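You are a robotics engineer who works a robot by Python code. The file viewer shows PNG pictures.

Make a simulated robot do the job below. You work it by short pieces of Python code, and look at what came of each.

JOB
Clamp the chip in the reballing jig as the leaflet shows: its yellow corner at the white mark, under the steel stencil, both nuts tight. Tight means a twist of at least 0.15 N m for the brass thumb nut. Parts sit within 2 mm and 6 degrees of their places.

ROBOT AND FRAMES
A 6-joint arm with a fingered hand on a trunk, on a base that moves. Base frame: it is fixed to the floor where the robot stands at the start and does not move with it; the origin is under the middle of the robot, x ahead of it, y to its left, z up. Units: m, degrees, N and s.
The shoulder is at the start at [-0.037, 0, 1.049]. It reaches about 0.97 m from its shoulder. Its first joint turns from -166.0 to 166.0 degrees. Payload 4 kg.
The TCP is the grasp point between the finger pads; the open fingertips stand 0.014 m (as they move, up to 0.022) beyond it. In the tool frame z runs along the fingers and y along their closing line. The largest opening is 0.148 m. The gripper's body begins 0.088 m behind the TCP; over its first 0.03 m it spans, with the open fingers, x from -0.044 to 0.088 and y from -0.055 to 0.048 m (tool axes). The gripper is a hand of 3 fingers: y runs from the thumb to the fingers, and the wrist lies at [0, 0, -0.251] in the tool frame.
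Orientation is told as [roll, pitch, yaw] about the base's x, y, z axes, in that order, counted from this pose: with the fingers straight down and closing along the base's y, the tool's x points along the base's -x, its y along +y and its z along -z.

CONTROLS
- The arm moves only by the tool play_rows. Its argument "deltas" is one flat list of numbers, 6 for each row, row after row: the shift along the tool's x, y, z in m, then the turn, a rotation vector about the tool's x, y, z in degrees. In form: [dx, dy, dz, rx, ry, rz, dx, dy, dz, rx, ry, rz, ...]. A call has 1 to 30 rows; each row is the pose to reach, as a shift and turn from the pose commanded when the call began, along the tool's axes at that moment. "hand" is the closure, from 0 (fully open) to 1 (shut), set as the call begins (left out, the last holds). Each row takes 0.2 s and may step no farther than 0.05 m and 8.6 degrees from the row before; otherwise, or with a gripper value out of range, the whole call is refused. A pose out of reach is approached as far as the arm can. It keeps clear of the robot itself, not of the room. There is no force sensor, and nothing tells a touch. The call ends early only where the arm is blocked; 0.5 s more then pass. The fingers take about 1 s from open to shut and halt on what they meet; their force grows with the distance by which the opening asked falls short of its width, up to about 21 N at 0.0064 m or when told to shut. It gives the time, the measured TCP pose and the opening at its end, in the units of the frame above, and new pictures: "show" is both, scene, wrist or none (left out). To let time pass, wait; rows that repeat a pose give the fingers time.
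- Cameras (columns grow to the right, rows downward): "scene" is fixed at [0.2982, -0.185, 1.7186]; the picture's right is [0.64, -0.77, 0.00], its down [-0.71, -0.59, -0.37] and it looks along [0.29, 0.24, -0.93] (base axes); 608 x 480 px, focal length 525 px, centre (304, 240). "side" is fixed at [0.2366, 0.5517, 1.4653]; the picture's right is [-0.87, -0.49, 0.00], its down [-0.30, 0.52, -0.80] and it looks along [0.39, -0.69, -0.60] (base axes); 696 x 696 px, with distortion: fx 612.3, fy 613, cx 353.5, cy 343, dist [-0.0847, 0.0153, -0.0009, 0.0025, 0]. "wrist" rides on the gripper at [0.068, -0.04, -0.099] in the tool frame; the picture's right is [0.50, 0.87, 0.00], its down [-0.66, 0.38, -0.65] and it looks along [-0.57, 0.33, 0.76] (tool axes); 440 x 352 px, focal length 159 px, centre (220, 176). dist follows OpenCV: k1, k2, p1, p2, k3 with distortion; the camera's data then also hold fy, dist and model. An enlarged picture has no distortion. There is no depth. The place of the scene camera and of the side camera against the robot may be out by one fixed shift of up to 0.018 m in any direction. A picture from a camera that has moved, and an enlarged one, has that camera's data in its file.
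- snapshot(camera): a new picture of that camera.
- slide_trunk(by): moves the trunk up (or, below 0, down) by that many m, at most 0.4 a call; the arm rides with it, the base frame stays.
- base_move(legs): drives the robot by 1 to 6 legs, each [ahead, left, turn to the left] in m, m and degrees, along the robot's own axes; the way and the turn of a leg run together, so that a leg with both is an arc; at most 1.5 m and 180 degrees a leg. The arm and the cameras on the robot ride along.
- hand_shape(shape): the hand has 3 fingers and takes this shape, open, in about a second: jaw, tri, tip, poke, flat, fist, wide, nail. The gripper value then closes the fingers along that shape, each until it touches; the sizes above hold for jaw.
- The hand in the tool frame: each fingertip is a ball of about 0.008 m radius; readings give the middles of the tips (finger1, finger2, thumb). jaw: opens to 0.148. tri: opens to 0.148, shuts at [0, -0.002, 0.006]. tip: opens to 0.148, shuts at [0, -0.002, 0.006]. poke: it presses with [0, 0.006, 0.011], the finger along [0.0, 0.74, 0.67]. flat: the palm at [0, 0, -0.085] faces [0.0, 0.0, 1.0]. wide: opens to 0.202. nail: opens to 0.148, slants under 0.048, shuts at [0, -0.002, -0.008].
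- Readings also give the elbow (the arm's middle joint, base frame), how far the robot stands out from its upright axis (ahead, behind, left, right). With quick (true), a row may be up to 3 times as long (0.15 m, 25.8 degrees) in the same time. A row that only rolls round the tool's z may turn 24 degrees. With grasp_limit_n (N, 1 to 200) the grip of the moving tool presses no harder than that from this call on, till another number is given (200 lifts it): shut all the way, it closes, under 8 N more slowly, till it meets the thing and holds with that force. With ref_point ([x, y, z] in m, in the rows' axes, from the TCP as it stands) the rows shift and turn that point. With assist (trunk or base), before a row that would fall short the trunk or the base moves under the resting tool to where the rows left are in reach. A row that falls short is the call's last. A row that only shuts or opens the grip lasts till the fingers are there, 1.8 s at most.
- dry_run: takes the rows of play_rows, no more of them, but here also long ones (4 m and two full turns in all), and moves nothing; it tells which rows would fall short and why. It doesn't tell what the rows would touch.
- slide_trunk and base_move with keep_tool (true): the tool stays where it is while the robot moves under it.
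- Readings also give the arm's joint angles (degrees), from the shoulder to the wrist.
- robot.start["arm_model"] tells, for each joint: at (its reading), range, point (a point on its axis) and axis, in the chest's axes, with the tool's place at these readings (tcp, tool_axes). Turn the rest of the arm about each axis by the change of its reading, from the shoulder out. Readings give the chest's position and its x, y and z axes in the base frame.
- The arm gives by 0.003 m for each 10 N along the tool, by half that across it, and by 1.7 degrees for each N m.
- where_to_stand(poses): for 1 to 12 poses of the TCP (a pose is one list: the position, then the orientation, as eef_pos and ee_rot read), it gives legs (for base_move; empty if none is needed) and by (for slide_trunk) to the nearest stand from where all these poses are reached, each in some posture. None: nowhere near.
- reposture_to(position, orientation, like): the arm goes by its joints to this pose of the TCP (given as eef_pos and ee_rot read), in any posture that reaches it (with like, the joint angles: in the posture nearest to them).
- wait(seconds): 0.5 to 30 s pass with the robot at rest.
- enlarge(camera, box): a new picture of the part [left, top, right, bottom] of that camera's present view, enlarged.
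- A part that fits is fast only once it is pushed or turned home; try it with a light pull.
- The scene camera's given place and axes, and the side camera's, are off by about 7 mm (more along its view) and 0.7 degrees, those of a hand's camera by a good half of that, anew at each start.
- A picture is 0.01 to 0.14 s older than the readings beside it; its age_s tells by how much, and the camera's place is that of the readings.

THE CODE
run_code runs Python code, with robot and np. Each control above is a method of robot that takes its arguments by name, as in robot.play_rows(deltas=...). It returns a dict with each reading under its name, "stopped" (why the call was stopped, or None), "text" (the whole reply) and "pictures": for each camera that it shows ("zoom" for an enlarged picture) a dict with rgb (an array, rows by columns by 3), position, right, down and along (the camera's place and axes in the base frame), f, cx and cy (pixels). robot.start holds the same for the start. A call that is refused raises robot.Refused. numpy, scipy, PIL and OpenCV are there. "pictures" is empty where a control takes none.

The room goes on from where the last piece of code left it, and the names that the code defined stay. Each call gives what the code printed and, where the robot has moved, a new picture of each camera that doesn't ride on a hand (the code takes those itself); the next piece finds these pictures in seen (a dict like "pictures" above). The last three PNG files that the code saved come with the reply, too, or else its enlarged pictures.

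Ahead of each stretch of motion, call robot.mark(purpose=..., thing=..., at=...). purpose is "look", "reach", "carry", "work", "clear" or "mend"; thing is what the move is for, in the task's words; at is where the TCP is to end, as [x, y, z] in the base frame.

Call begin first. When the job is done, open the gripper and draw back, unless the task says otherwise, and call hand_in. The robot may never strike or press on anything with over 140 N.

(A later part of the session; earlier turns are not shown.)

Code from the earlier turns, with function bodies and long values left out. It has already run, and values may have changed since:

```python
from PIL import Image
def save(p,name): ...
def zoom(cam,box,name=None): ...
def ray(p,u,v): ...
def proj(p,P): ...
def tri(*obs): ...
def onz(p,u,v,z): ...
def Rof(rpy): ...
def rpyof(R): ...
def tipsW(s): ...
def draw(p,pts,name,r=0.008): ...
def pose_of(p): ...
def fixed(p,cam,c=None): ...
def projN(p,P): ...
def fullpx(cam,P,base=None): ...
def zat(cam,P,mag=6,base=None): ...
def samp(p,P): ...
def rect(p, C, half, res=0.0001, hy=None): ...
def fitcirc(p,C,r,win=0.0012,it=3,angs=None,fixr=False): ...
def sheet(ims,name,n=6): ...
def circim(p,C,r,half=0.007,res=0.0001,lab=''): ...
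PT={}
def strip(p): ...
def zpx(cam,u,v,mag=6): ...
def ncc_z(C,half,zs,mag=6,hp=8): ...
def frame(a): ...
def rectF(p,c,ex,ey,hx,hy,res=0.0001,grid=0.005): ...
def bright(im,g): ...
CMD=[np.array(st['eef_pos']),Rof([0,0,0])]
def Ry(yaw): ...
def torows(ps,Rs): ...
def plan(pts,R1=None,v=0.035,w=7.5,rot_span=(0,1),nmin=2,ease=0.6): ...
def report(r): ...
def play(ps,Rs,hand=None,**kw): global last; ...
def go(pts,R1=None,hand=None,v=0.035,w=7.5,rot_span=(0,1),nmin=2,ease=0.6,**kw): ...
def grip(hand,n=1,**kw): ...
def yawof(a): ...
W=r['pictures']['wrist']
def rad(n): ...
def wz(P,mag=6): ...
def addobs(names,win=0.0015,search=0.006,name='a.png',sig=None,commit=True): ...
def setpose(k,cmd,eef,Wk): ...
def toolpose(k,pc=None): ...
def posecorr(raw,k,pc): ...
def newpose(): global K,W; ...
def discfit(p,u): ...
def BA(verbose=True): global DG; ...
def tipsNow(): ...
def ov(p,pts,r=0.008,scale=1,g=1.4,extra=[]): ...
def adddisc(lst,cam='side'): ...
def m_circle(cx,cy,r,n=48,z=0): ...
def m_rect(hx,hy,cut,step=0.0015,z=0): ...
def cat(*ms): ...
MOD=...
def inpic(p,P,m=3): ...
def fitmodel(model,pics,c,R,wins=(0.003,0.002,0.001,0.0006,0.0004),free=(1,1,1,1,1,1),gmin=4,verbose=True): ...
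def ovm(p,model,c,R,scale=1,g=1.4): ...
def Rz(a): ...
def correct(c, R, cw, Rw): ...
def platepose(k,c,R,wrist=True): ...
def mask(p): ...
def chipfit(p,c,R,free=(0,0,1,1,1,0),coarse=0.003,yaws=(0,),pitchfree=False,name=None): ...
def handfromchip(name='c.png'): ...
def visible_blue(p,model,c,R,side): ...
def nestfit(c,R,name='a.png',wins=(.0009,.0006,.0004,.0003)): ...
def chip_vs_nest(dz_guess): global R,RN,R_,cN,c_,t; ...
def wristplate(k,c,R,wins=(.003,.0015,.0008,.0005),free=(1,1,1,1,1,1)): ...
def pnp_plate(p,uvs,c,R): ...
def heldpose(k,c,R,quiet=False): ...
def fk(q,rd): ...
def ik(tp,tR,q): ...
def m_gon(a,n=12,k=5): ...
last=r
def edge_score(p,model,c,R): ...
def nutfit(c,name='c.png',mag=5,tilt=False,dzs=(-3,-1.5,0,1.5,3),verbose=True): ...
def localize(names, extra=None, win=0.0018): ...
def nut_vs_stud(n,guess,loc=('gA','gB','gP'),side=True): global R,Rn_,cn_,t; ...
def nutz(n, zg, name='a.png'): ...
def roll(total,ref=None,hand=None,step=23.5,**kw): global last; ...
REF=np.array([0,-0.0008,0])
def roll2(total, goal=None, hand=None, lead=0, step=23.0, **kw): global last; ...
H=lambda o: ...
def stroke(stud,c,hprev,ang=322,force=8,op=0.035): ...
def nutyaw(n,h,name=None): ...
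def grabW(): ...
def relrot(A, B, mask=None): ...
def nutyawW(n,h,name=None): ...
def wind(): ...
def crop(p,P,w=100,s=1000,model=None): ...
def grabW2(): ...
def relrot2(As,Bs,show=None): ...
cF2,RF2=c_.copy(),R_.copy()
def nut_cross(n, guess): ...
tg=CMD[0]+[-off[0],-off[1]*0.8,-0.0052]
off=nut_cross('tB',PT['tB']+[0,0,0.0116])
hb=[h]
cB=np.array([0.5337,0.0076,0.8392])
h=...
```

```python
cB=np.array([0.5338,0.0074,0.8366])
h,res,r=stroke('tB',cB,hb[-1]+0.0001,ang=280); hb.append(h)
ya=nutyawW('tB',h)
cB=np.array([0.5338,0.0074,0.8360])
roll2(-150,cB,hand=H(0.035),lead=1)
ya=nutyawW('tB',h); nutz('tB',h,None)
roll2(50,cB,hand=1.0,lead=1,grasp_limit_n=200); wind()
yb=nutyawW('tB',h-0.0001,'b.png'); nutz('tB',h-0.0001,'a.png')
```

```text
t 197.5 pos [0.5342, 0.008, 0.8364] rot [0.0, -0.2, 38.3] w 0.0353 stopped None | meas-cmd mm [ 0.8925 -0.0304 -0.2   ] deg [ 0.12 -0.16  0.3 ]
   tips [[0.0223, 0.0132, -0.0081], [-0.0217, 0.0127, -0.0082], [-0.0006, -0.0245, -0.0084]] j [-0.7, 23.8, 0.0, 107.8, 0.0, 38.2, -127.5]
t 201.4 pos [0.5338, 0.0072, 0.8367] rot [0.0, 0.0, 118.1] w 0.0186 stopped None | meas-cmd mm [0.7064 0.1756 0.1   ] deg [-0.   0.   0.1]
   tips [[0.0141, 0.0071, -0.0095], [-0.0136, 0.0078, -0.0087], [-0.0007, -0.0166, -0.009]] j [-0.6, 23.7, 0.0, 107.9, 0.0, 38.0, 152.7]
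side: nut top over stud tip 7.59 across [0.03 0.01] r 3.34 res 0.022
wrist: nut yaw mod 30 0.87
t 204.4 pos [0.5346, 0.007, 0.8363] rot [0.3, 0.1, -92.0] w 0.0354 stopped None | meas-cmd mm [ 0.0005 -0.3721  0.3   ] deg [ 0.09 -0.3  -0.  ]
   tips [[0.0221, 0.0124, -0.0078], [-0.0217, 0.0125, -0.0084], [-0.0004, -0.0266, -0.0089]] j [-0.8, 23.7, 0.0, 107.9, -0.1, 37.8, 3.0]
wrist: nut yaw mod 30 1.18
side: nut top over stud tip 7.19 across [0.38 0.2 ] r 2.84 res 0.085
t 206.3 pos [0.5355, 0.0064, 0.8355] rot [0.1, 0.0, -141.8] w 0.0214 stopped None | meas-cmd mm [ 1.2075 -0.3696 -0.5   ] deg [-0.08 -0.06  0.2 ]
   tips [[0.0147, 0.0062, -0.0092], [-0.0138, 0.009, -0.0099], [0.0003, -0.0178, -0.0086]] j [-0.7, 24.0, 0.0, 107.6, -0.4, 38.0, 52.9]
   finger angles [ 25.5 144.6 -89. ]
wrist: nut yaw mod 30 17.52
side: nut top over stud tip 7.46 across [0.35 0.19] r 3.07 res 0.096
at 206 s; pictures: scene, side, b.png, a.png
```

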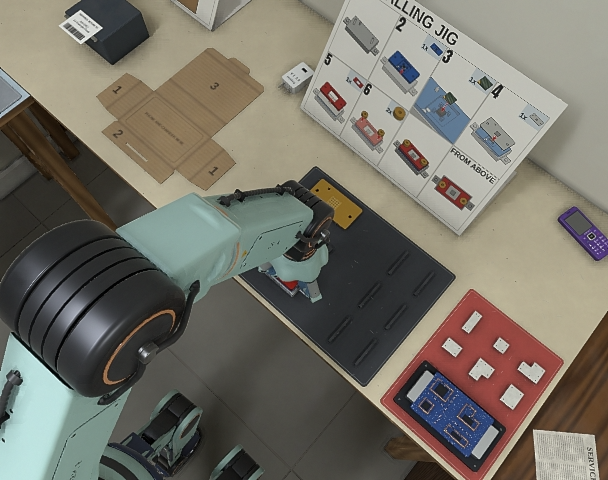

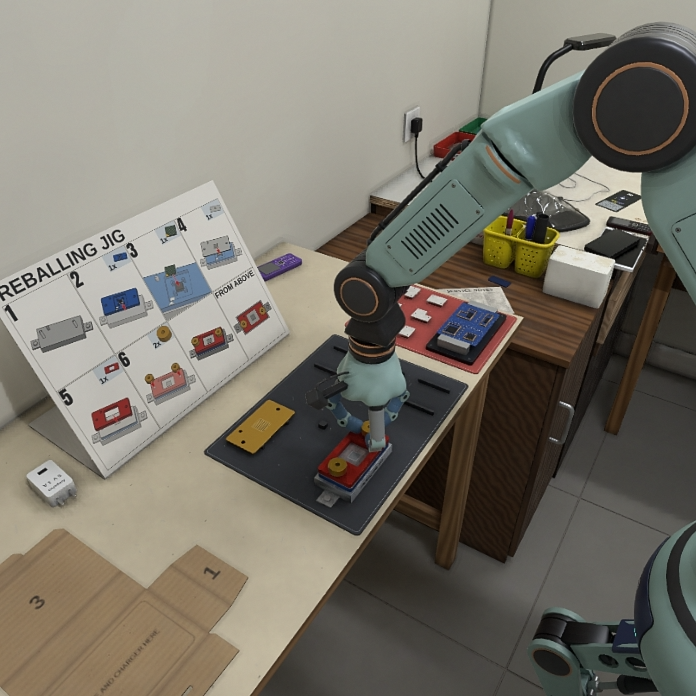

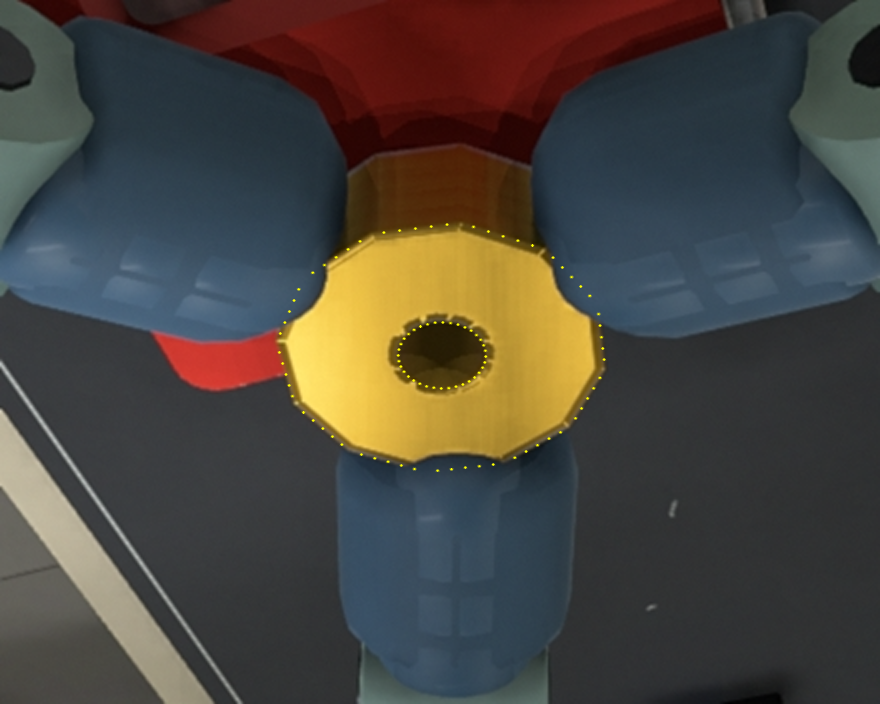

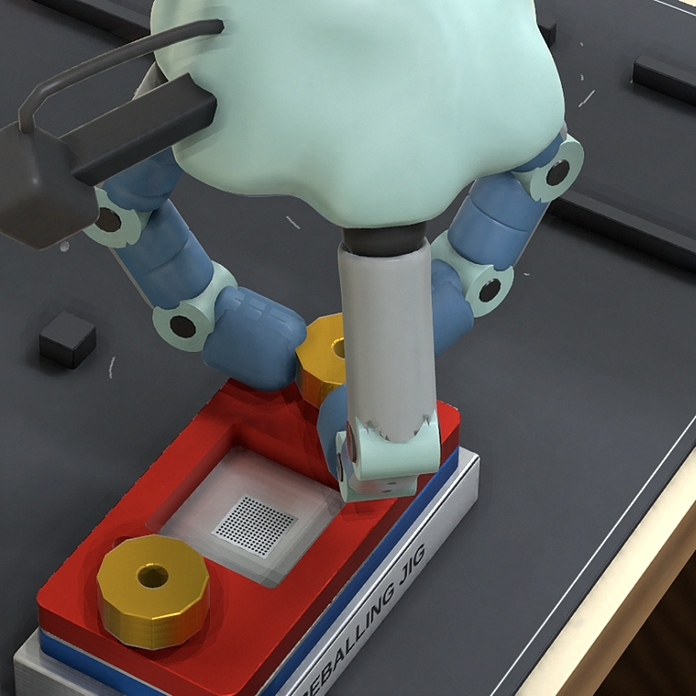

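```python
def windup():
    f=np.array(last['fingertips'])[:,:2]; f0=np.array([[0.0150,0.0085],[-0.0150,0.0087],[0,-0.0189]]); T=np.array([[.5,-.866],[.5,.866],[-1,0]])
    s=((f-f0)*T).sum(1)*1e3; return s
rec=[(0,yb,windup().mean())]
for i in range(3):
    r=roll2(18,cB); y=nutyawW('tB',0.0074,'b.png'); s=windup(); d=(rec[-1][1]-y+5)%30-5
    lag=((r['ee_rot'][2]-rpyof(CMD[1])[2]+180)%360)-180
    print('   nut turned',round(d,1),'wind-up mm',s.round(1),round(s.mean(),2),'lag',round(lag,2)); rec.append((d,y,s.mean()))
    if d<6 or s.mean()>3: break
print(rec)
```

```text
t 207.2 pos [0.5352, 0.0064, 0.8356] rot [0.1, 0.0, -159.7] w 0.0203 stopped None | meas-cmd mm [ 1.1264 -0.2482 -0.4   ] deg [-0.09 -0.03  0.3 ]
   tips [[0.0147, 0.0062, -0.0092], [-0.0141, 0.0094, -0.0091], [0.0003, -0.0178, -0.0086]] j [-0.7, 24.0, 0.0, 107.7, -0.4, 38.0, 70.8]
wrist: nut yaw mod 30 1.3
   nut turned 16.2 wind-up mm [ 1.8  1.1 -0.3] 0.87 lag 0.3
t 208.4 pos [0.5359, 0.0062, 0.8354] rot [-0.2, 0.0, -178.0] w 0.0203 stopped None | meas-cmd mm [ 2.0721 -0.4005 -0.6   ] deg [ 0.2   0.01 -0.  ]
   tips [[0.0147, 0.0051, -0.0105], [-0.0138, 0.0101, -0.0098], [0.0003, -0.0178, -0.0086]] j [-0.5, 24.0, 0.0, 107.6, 0.2, 38.1, 88.5]
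wrist: nut yaw mod 30 14.96
   nut turned 16.3 wind-up mm [ 2.8  1.8 -0.3] 1.44 lag -0.0
t 209.2 pos [0.5351, 0.006, 0.836] rot [-0.1, 0.0, 164.1] w 0.0205 stopped None | meas-cmd mm [ 1.5205 -0.631   0.    ] deg [ 0.1  -0.03  0.1 ]
   tips [[0.0129, 0.0091, -0.0094], [-0.0156, 0.0075, -0.0108], [0.0003, -0.0178, -0.0086]] j [-0.6, 23.9, 0.0, 107.8, 0.0, 37.9, 106.5]
wrist: nut yaw mod 30 11.28
   nut turned 3.7 wind-up mm [-1.6 -1.3 -0.3] -1.07 lag 0.1
[(0, np.float64(17.51633176790697), np.float64(0.8005333333333335)), (np.float64(16.217413036013777), np.float64(1.2989187318931918), np.float64(0.8660000000000005)), (np.float64(16.341581052195657), np.float64(14.957337679697536), np.float64(1.4356000000000002)), (np.float64(3.674306988071823), np.float64(11.283030691625713), np.float64(-1.0695999999999997))]
at 209 s; pictures: scene, side, b.png
```

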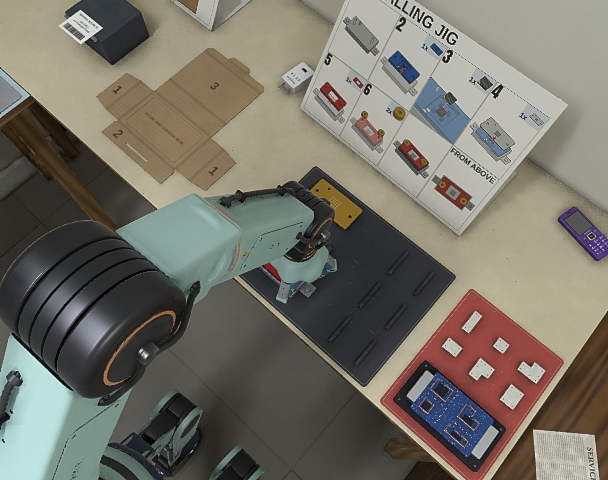

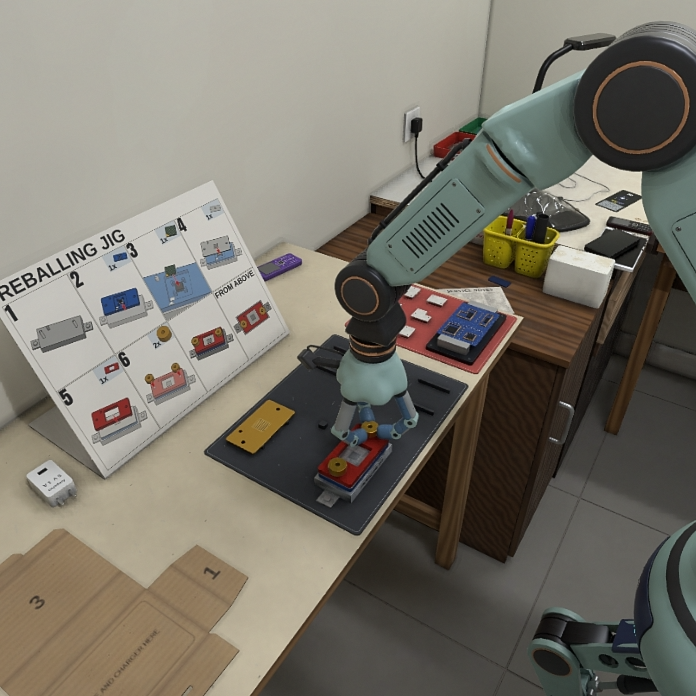

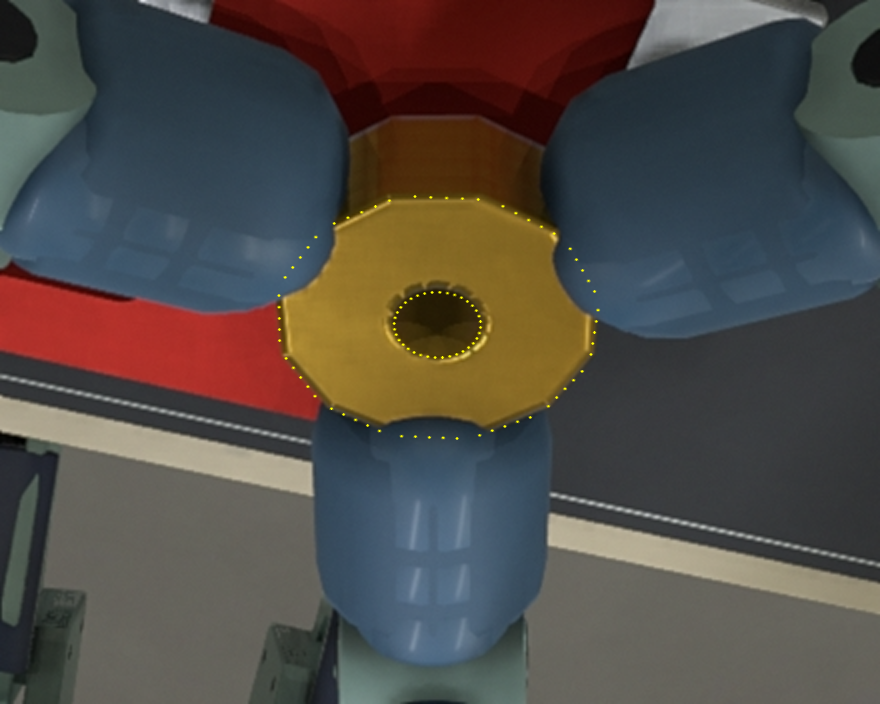

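```python
nutz('tB',0.0074,None); nutyaw('tB',0.0074)
ims=[]
for i in range(2):
    r=roll2(12,cB); y=nutyawW('tB',0.0074,'b.png'); s=windup(); d=(rec[-1][1]-y+5)%30-5; ims.append(np.array(Image.open('b.png'))[100:600,180:700])
    lag=((r['ee_rot'][2]-rpyof(CMD[1])[2]+180)%360)-180
    print('   nut turned',round(d,1),'wind-up mm',s.round(1),round(s.mean(),2),'lag',round(lag,2)); rec.append((d,y,s.mean())); nutz('tB',0.0074,'a.png')
    if s.mean()>2.5: break
Image.fromarray(np.hstack(ims)).save('b.png')
```

```text
side: nut top over stud tip 7.39 across [0.04 0.02] r 3.35 res 0.025
nut yaw mod 30: 12.75 14.81 contrast 1.33
t 209.9 pos [0.5337, 0.0069, 0.8366] rot [-0.2, -0.1, 152.4] w 0.0204 stopped None | meas-cmd mm [0.2756 0.2064 0.6   ] deg [ 0.22 -0.    0.4 ]
   tips [[0.0145, 0.008, -0.0094], [-0.0148, 0.0079, -0.0096], [0.0003, -0.0178, -0.0086]] j [-0.6, 23.8, 0.0, 107.9, 0.1, 37.9, 118.2]
wrist: nut yaw mod 30 2.0
   nut turned 9.3 wind-up mm [ 0.2 -0.6 -0.3] -0.24 lag 0.4
side: nut top over stud tip 7.39 across [0.04 0.02] r 3.36 res 0.024
t 210.6 pos [0.5334, 0.0072, 0.8366] rot [-0.2, 0.0, 140.5] w 0.0203 stopped None | meas-cmd mm [0.1142 0.4128 0.6   ] deg [ 0.15 -0.13  0.5 ]
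   tips [[0.0149, 0.0068, -0.0087], [-0.0144, 0.0082, -0.0093], [0.0003, -0.0178, -0.0086]] j [-0.6, 23.8, 0.0, 107.9, 0.0, 37.8, 130.3]
wrist: nut yaw mod 30 4.27
   nut turned -2.3 wind-up mm [ 1.4 -0.1 -0.3] 0.33 lag 0.5
side: nut top over stud tip 7.38 across [0.04 0.02] r 3.35 res 0.019
at 211 s; pictures: scene, side, a.png, b.png
```

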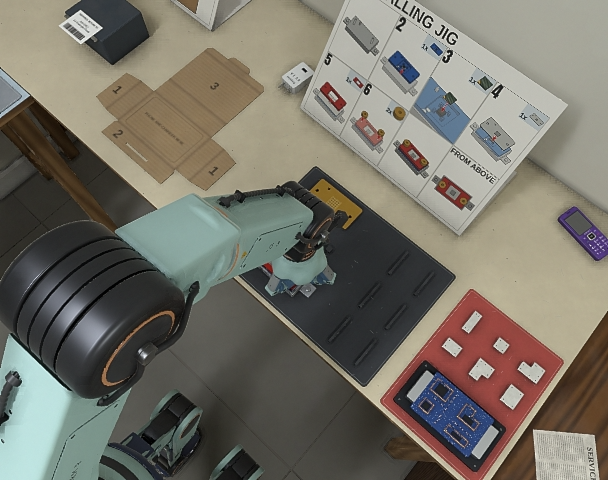

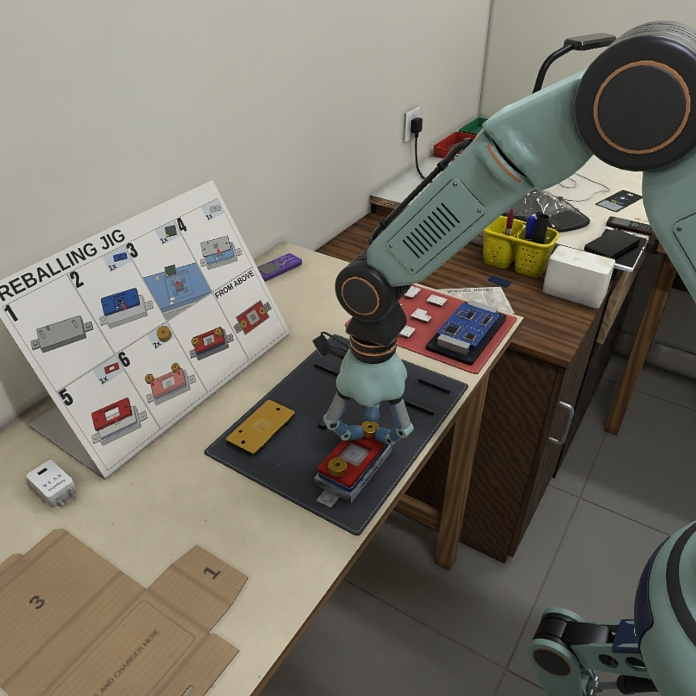

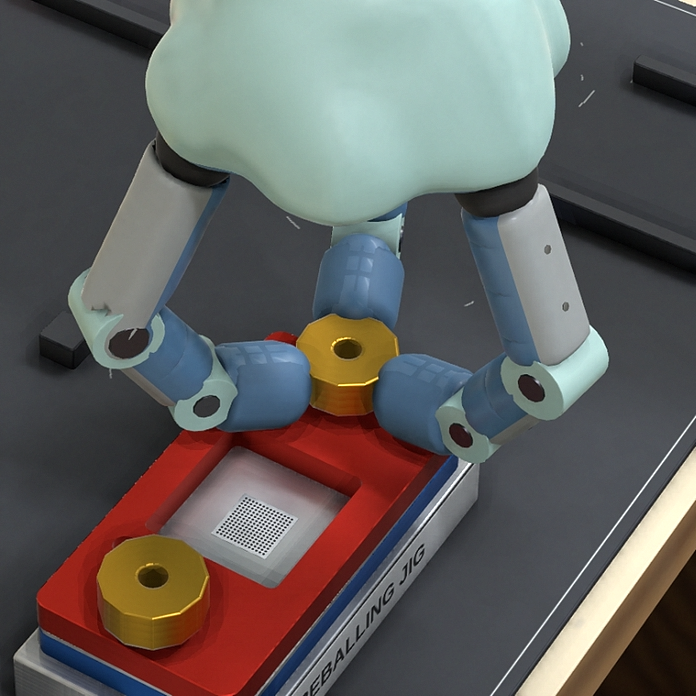

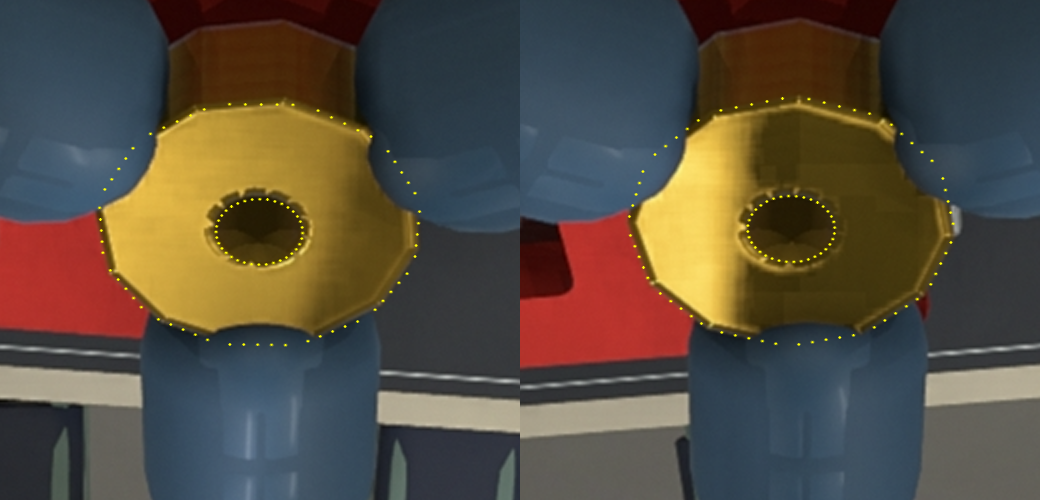

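```python
ZL2=grabW2(); eL2=list(last['ee_rot']); jL2=list(last['joint angles'])
grip(H(0.036))
ZU2=grabW2()
dy=relrot2(ZL2,ZU2,'a.png'); print('spring',dy,'deg ->',-dy/1.7,'N m')
nutyawW('tB',0.0075,'b.png'); nutyaw('tB',0.0075); nutz('tB',0.0075,None)
```

```text
t 211.8 pos [0.5334, 0.0073, 0.8371] rot [-0.2, 0.0, 140.0] w 0.0359 stopped None | meas-cmd mm [0.1142 0.5128 1.1   ] deg [ 0.15 -0.13 -0.  ]
   tips [[0.0229, 0.0127, -0.0085], [-0.0228, 0.0132, -0.008], [0.0002, -0.0265, -0.0084]] j [-0.6, 23.7, 0.0, 107.9, 0.0, 37.9, 130.7]
n [31, 16, 21, 59] far [np.int64(0), np.int64(0), np.int64(9), np.int64(55)] turn deg [ 0.033  0.006 -0.478] shift mm [-0.16 -0.61  0.32] res 0.166
spring -0.4779160037062214 deg -> 0.28112706100365964 N m
wrist: nut yaw mod 30 4.32
nut yaw mod 30: 29.5 3.64 contrast 1.19
side: nut top over stud tip 7.61 across [0.03 0.02] r 3.35 res 0.022
at 212 s; pictures: scene, side, a.png, b.png
```

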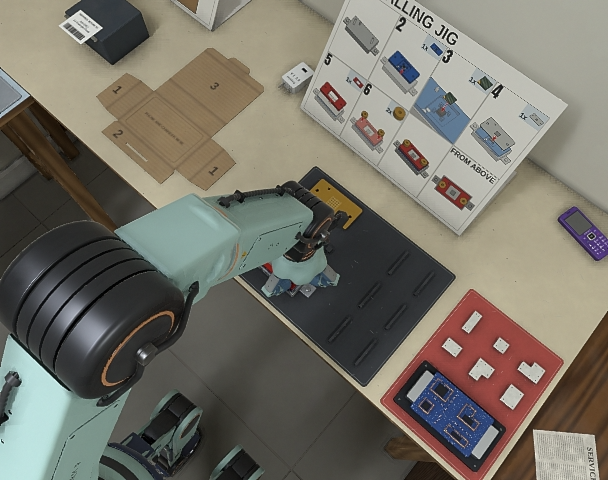

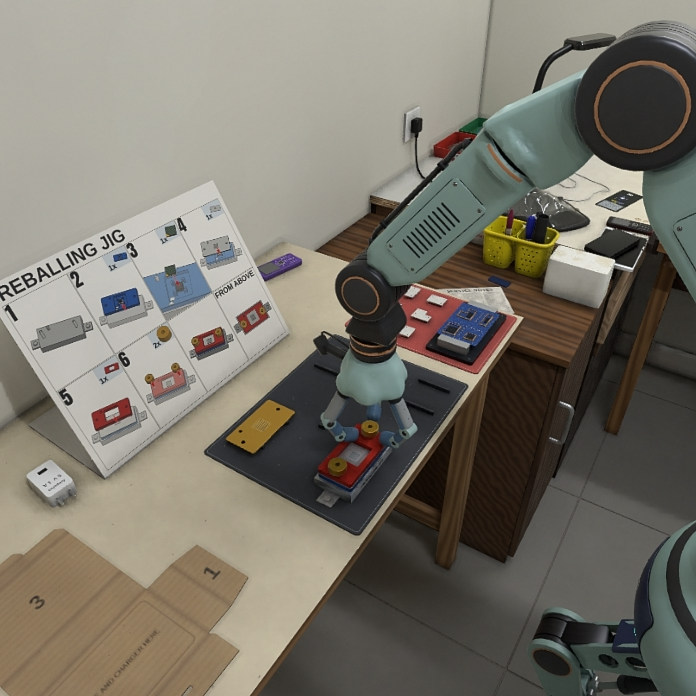

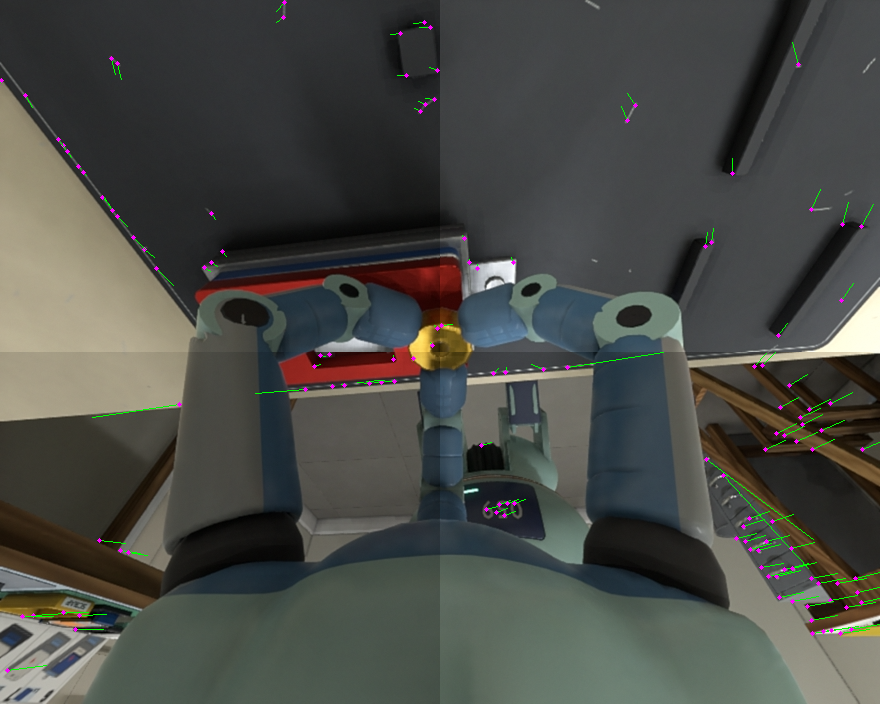

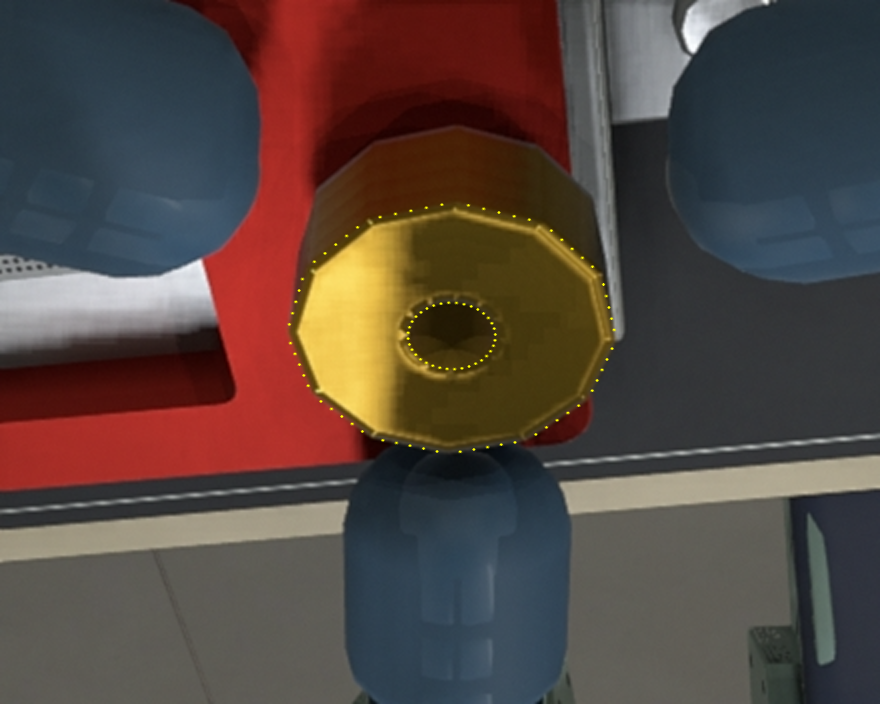

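```python
RA=Ry(175); cA=np.array([0.5372,0.0912,0.8360]); gA_=cA-RA@REF
robot.mark(purpose='reach',thing='brass thumb nut',at=[float(x) for x in gA_])
p0=CMD[0].copy()
go([[p0[0],p0[1],0.853],[p0[0]+0.0006,p0[1]+0.014,0.862],[gA_[0]-0.0006,gA_[1]-0.014,0.862],[gA_[0],gA_[1],0.853],gA_],RA,v=0.013,w=8,rot_span=(0.1,0.85),ease=0.3)
newpose(); nutfit(PT['tA']+[0,0,0.0075],dzs=(0,))
```

```text
t 214.7 pos [0.5353, 0.0904, 0.8355] rot [0.1, 0.0, 174.8] w 0.0365 stopped None | meas-cmd mm [-1.8303 -0.003  -0.5   ] deg [-0.1   0.01 -0.2 ]
   tips [[0.0215, 0.0129, -0.0081], [-0.0228, 0.0132, -0.008], [0.0002, -0.0265, -0.0084]] j [-10.8, 25.1, 0.0, 105.6, -3.1, 39.3, 108.3]
nut [0.5379 0.0912 0.8451] rpy [ 0.   0.  15.2] score 1.17 in tool mm [ 1.8263 -0.9644 -9.6137]
at 215 s; pictures: scene, side, c.png
```

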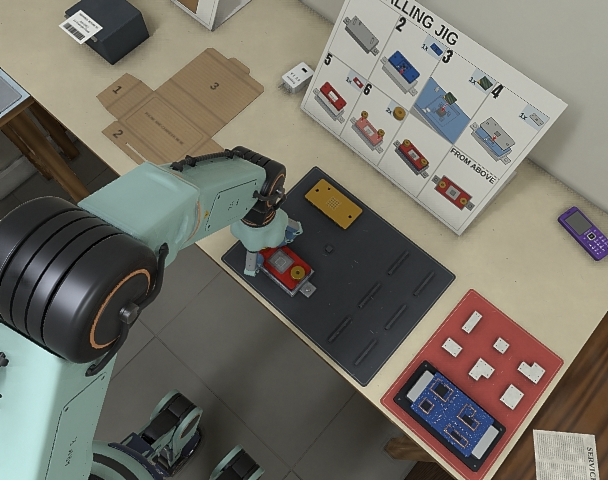

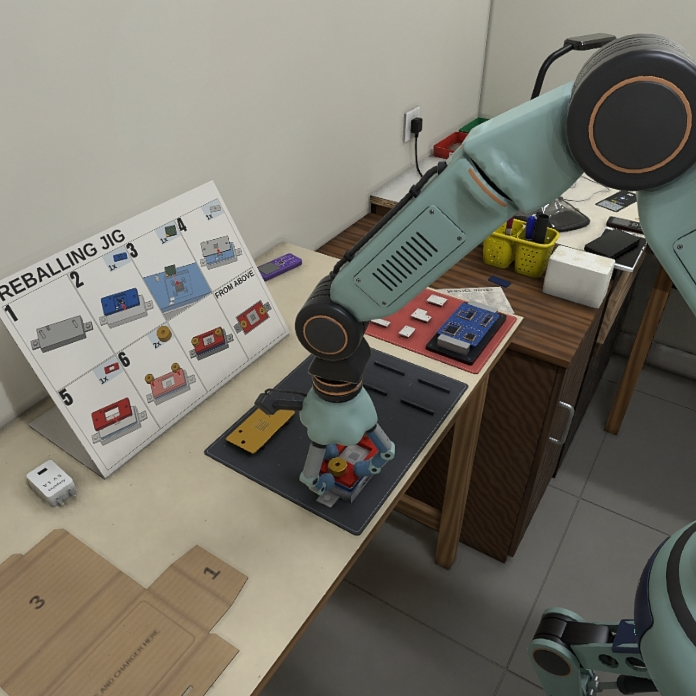

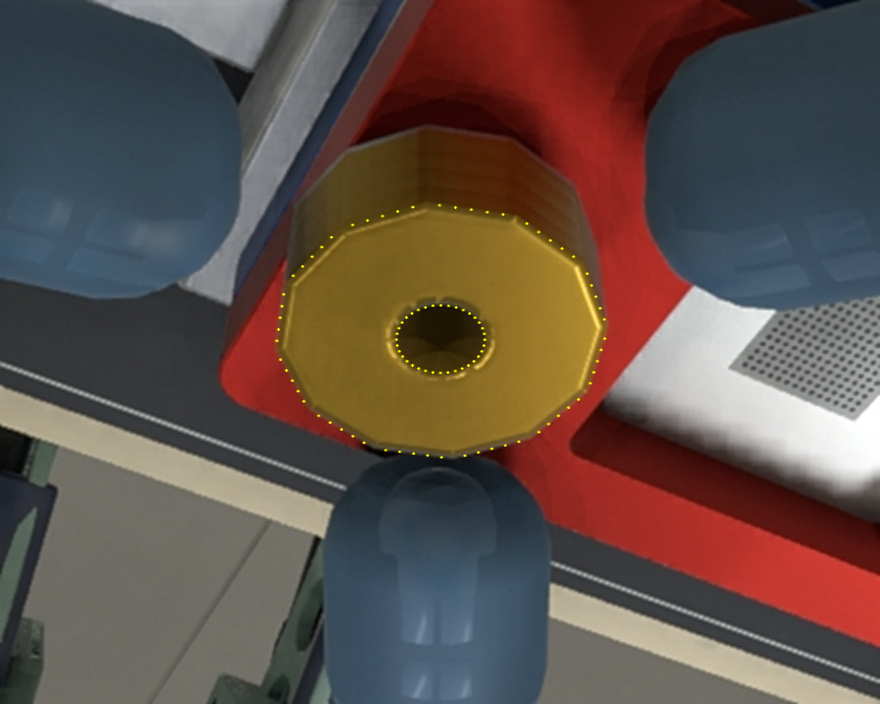

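```python
cA=np.array([0.5379,0.0913,0.8360])
robot.mark(purpose='work',thing='brass thumb nut',at=[float(x) for x in cA])
r=roll2(23,cA,hand=1.0,lead=1,grasp_limit_n=200)
lag=((r['ee_rot'][2]-rpyof(CMD[1])[2]+180)%360)-180; print('lag',lag,'wind',windup().round(1))
nutyaw('tA',0.0074); nutz('tA',0.0074,'a.png'); nutyawW('tA',0.0074,'b.png')
```

```text
t 216.2 pos [0.5362, 0.0894, 0.8359] rot [0.0, -0.3, 152.0] w 0.02 stopped None | meas-cmd mm [-1.3244 -1.1936 -0.1   ] deg [0.14 0.26 0.  ]
   tips [[0.0151, 0.0071, -0.0095], [-0.0121, 0.01, -0.0093], [-0.0003, -0.0186, -0.0088]] j [-10.7, 25.4, 0.0, 105.2, -2.9, 39.6, 130.9]
lag 0.0 wind [1.3 2.6 0.3]
nut yaw mod 30: 12.0 14.39 contrast 1.3
side: nut top over stud tip 7.35 across [0.03 0.02] r 3.37 res 0.024
wrist: nut yaw mod 30 15.27
at 216 s; pictures: scene, side, a.png, b.png
```

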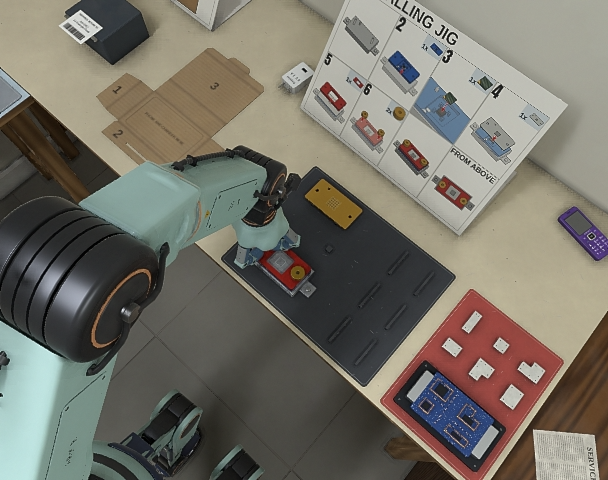

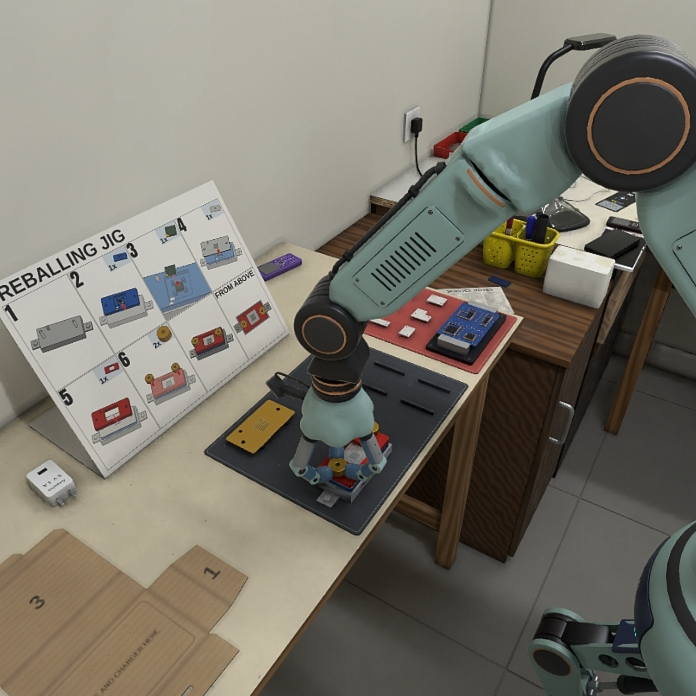

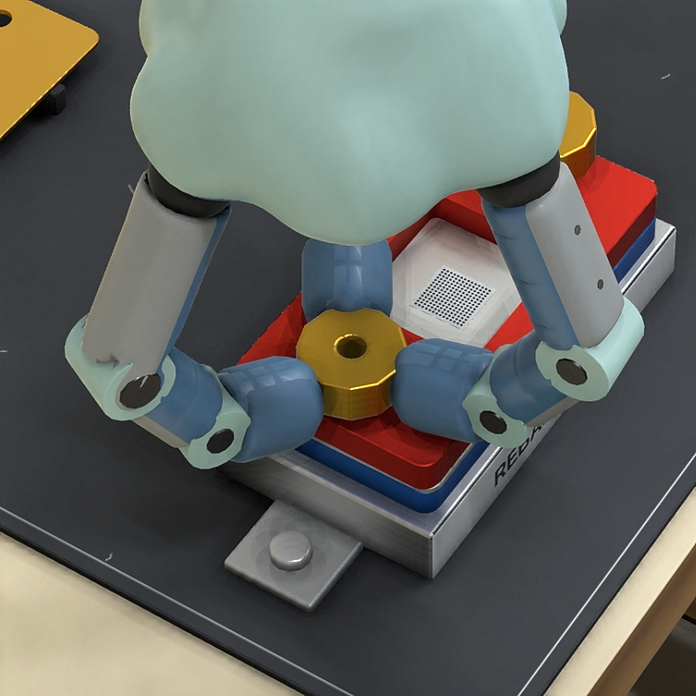

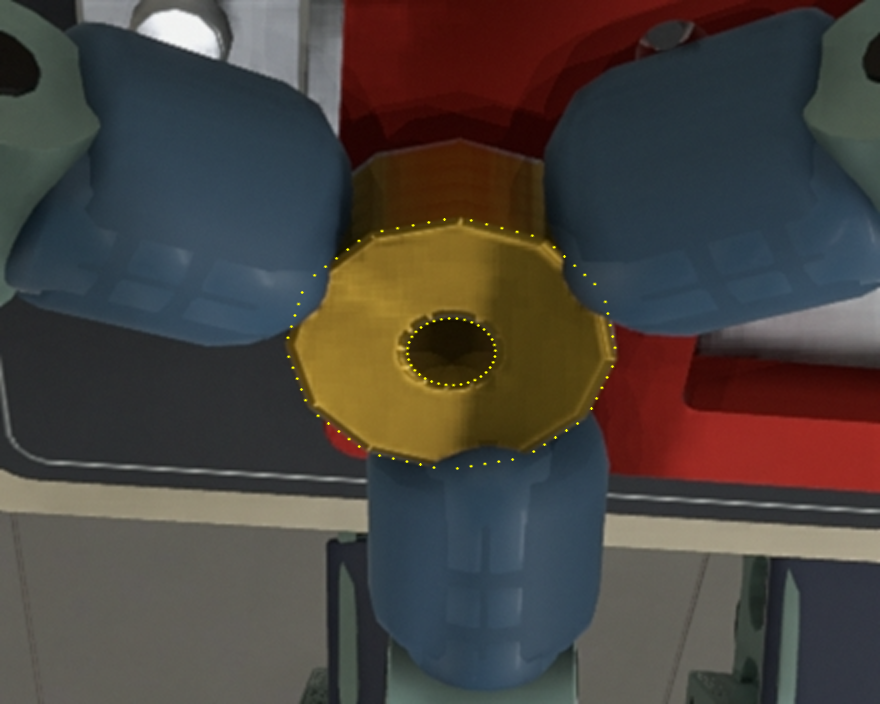

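```python
for i in range(2):
    r=roll2(8,cA)
    lag=((r['ee_rot'][2]-rpyof(CMD[1])[2]+180)%360)-180; s=windup(); print('lag',round(lag,2),'wind',s.round(1))
    if lag>=0.29 or s.max()>4.5: break
nutyaw('tA',0.0074); nutz('tA',0.0074,'a.png'); nutyawW('tA',0.0074,'b.png')
```

```text
t 217.1 pos [0.5365, 0.0895, 0.8367] rot [-0.3, -0.3, 144.3] w 0.0188 stopped None | meas-cmd mm [-0.9298 -1.1528  0.7   ] deg [0.42 0.07 0.3 ]
   tips [[0.0129, 0.0095, -0.0085], [-0.0119, 0.0108, -0.0078], [-0.0005, -0.0182, -0.0089]] j [-10.5, 25.2, 0.0, 105.5, -2.4, 39.1, 138.0]
lag 0.3 wind [-1.9  3.4  0.5]
nut yaw mod 30: 12.5 14.05 contrast 1.38
side: nut top over stud tip 7.35 across [0.03 0.02] r 3.37 res 0.024
wrist: nut yaw mod 30 13.96
at 217 s; pictures: scene, side, a.png, b.png
```

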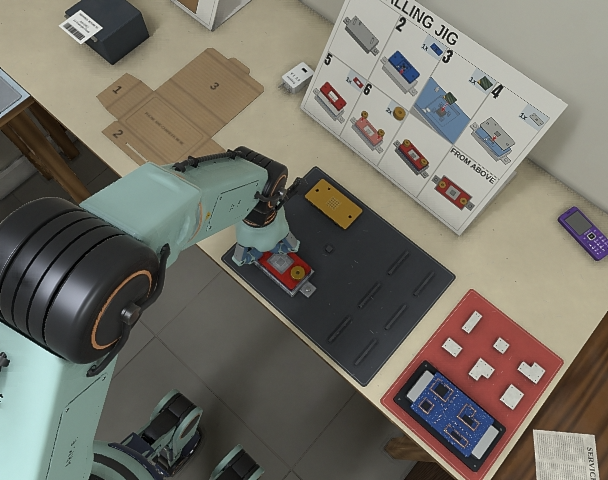

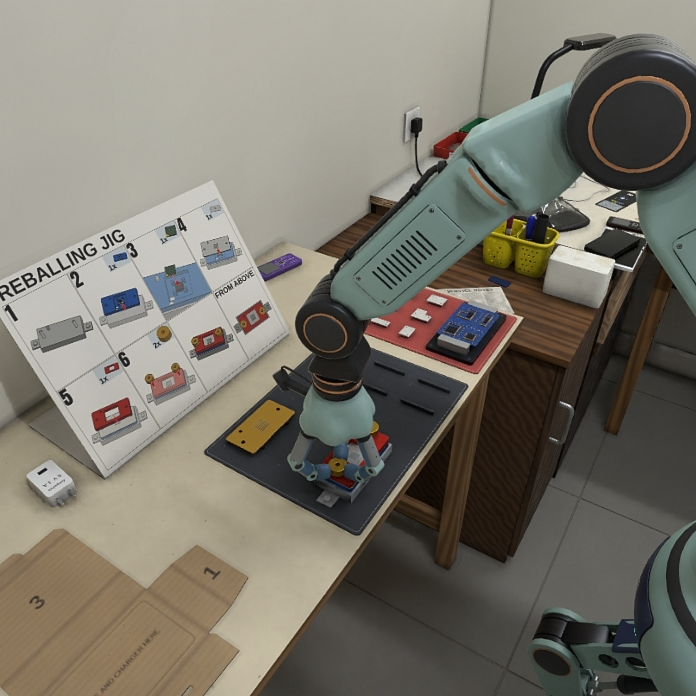

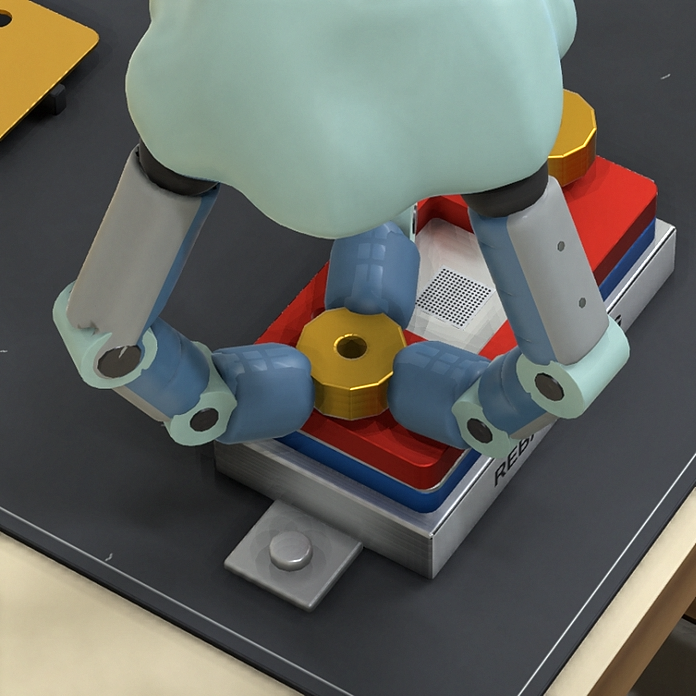

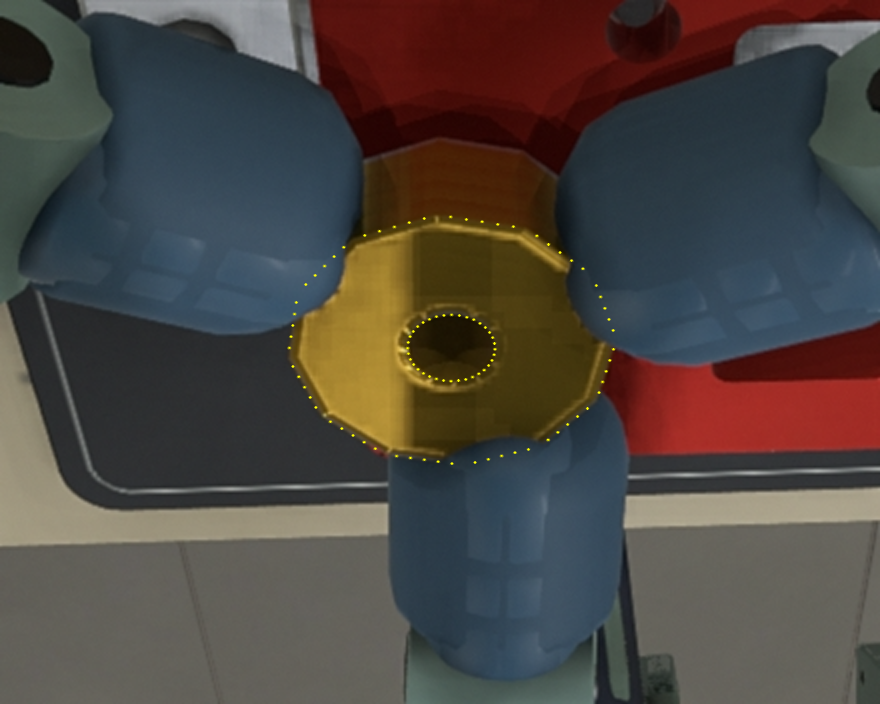

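```python
ZL1=grabW2()
grip(H(0.036))
ZU1=grabW2()
dy1=relrot2(ZL1,ZU1,None); print('spring',dy1,'deg ->',-dy1/1.7,'N m')
nutyawW('tA',0.0075,'b.png'); nutyaw('tA',0.0075); nutz('tA',0.0075,None)
```

```text
t 218.2 pos [0.5364, 0.0914, 0.8391] rot [-0.4, -0.1, 144.2] w 0.0358 stopped None | meas-cmd mm [-1.0298  0.7472  3.1   ] deg [ 0.38 -0.15  0.2 ]
   tips [[0.0218, 0.0132, -0.0083], [-0.0226, 0.0129, -0.0092], [0.0002, -0.0259, -0.0085]] j [-10.6, 25.0, 0.0, 105.4, -2.5, 39.2, 138.2]
n [12, 10, 16, 48] far [np.int64(0), np.int64(0), np.int64(12), np.int64(47)] turn deg [-0.02  -0.103 -0.022] shift mm [-0.09  1.08  1.35] res 0.318
spring -0.021998417757227065 deg -> 0.012940245739545332 N m
wrist: nut yaw mod 30 14.69
nut yaw mod 30: 11.5 14.68 contrast 1.21
side: nut top over stud tip 7.55 across [0.03 0.02] r 3.38 res 0.017
at 218 s; pictures: scene, side, b.png
```

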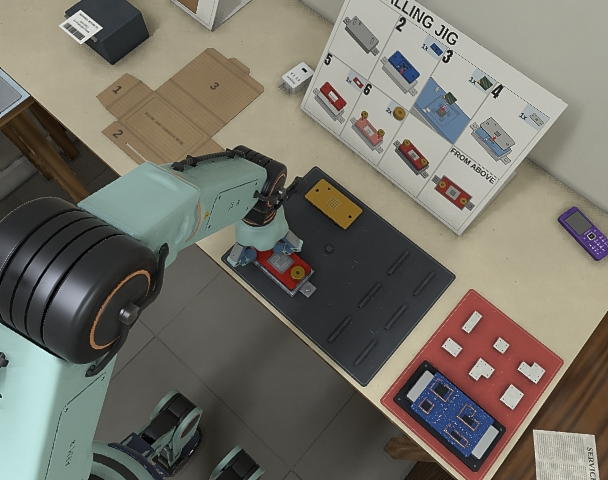

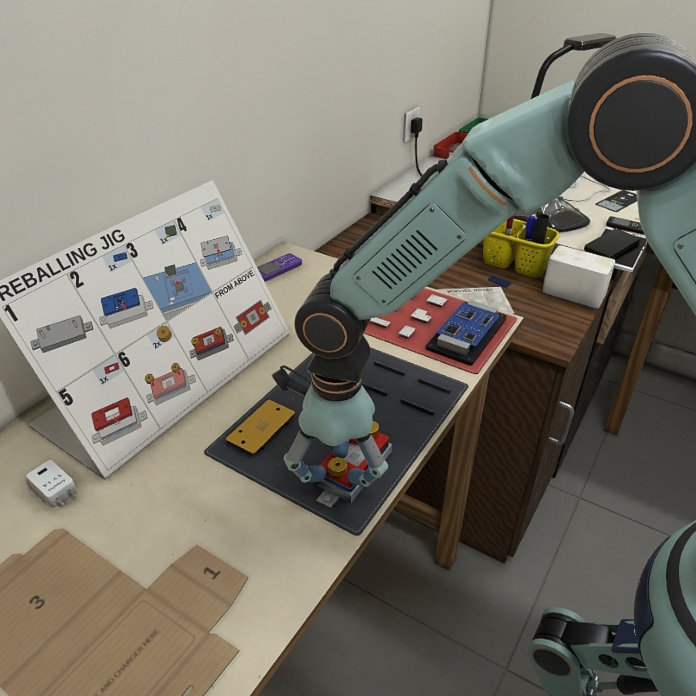

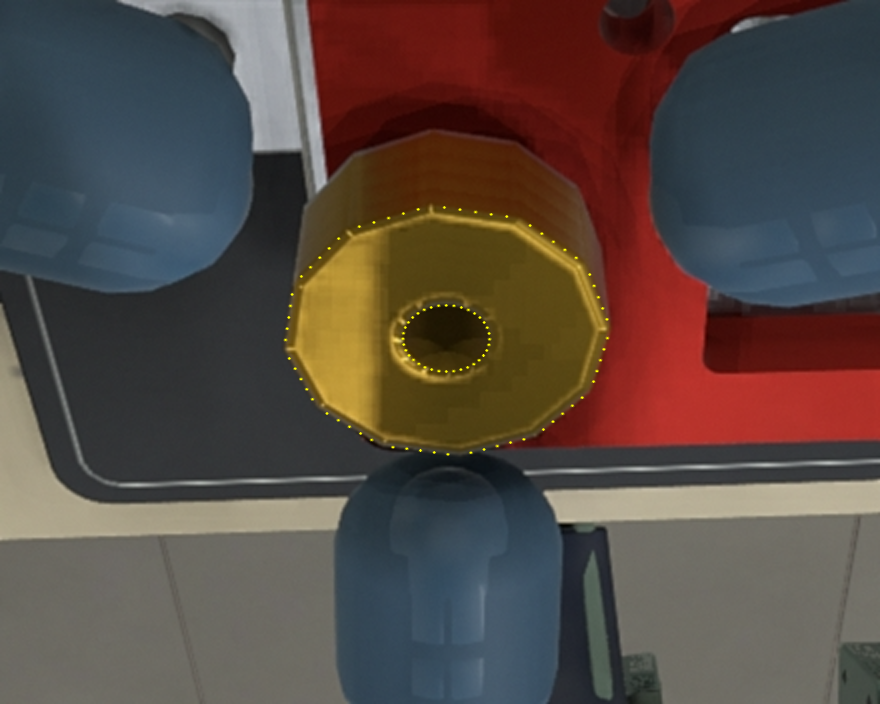

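```python
c,_=nutfit(PT['tA']+[0,0,0.0075],dzs=(0,),name=None); t,Rt=toolpose(K)
# offset of the nut in the hand, along the view ray to the known height over the TCP
o=W['position']; 
for dz in (0.008,0.009,0.010):
    X=o+(c-o)*((t[2]+dz-o[2])/(c[2]-o[2])); print(dz,(Rt.T@(X-t)*1e3).round(2))
pw=[wz(cF2,2.5),wz(PT['tA']+[0,-0.01,-0.0075],3)]
cf,Rf=fitmodel(MOD['r'],pw,cF2,RF2,wins=(0.002,0.001,0.0006,0.0004))
tt=cF2+RF2@Rf.T@(t-cf); print('true tcp',tt,'cmd',CMD[0],'nut in tool',(Rt.T@(PT['tA']+[0,0,0.0075]-tt)*1e3).round(2))
```

```text
nut [0.5372 0.0911 0.8456] rpy [ 0.   0.  14.7] score 1.34 in tool mm [-0.0854 -0.2226 -8.3211]
0.008 [-0.33 -0.08 -8.  ]
0.009 [ 0.43 -0.52 -9.  ]
0.01 [  1.19  -0.95 -10.  ]
fit [0.5355 0.0488 0.8307] rpy [ 0.04  0.27 -3.03] med res [(250, np.float64(0.041)), (214, np.float64(0.04))]
true tcp [0.5369 0.0911 0.8378] cmd [0.5374 0.0907 0.836 ] nut in tool [ 0.21 -0.2  -8.48]
at 218 s; pictures: 884_zoom.png, 885_zoom.png, 886_zoom.png
```

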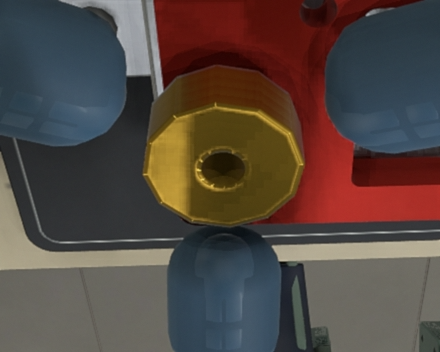

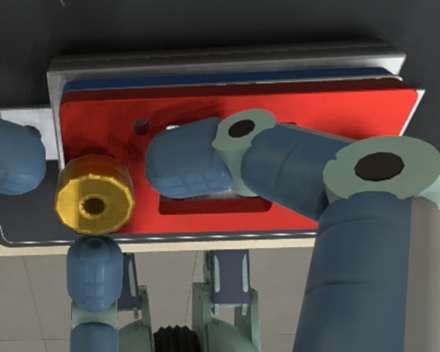

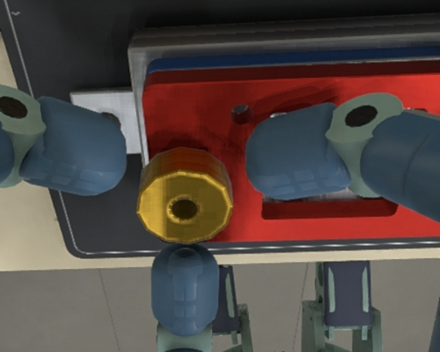

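```python
e0=last['ee_rot'][2]-rpyof(CMD[1])[2]
r=roll2(19,cA,hand=1.0,lead=2,step=5,grasp_limit_n=200)
lag=((r['ee_rot'][2]-rpyof(CMD[1])[2]+180)%360)-180; print('lag',round(lag,2),'before',round(e0,2),'wind',windup().round(1))
nutyawW('tA',0.0074,'a.png')
ZL1=grabW2()
grip(H(0.036))
ZU1=grabW2()
dy1=relrot2(ZL1,ZU1,None); print('spring',dy1,'deg ->',-dy1/1.7,'N m')
nutyawW('tA',0.0075,'b.png'); nutyaw('tA',0.0075); nutz('tA',0.0075,None)
```

```text
t 220.9 pos [0.5364, 0.0906, 0.8355] rot [0.1, 0.1, 125.3] w 0.0204 stopped None | meas-cmd mm [-0.8447 -0.2411 -0.5   ] deg [-0.14  0.02  0.3 ]
   tips [[0.0152, 0.0058, -0.009], [-0.0127, 0.0106, -0.0099], [0.0006, -0.0178, -0.009]] j [-10.8, 25.4, 0.0, 105.1, -3.2, 39.5, 157.9]
lag 0.3 before 0.2 wind [ 2.4  2.8 -0.6]
wrist: nut yaw mod 30 14.25
t 222.2 pos [0.5374, 0.0905, 0.836] rot [0.1, 0.1, 125.1] w 0.0361 stopped None | meas-cmd mm [ 0.1553 -0.3411  0.    ] deg [-0.14  0.02  0.1 ]
   tips [[0.0232, 0.0129, -0.008], [-0.0226, 0.0126, -0.0075], [-0.0005, -0.0261, -0.008]] j [-10.8, 25.5, 0.0, 105.1, -3.2, 39.4, 158.1]
n [23, 48, 82, 23] far [np.int64(0), np.int64(14), np.int64(66), np.int64(18)] turn deg [ 0.003  0.001 -0.207] shift mm [ 0.32 -0.2  -0.71] res 0.233
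spring -0.20665777686265668 deg -> 0.12156339815450394 N m
wrist: nut yaw mod 30 14.8
nut yaw mod 30: 12.5 14.44 contrast 1.23
side: nut top over stud tip 7.53 across [0.03 0.02] r 3.37 res 0.018
at 222 s; pictures: scene, side, a.png, b.png
```

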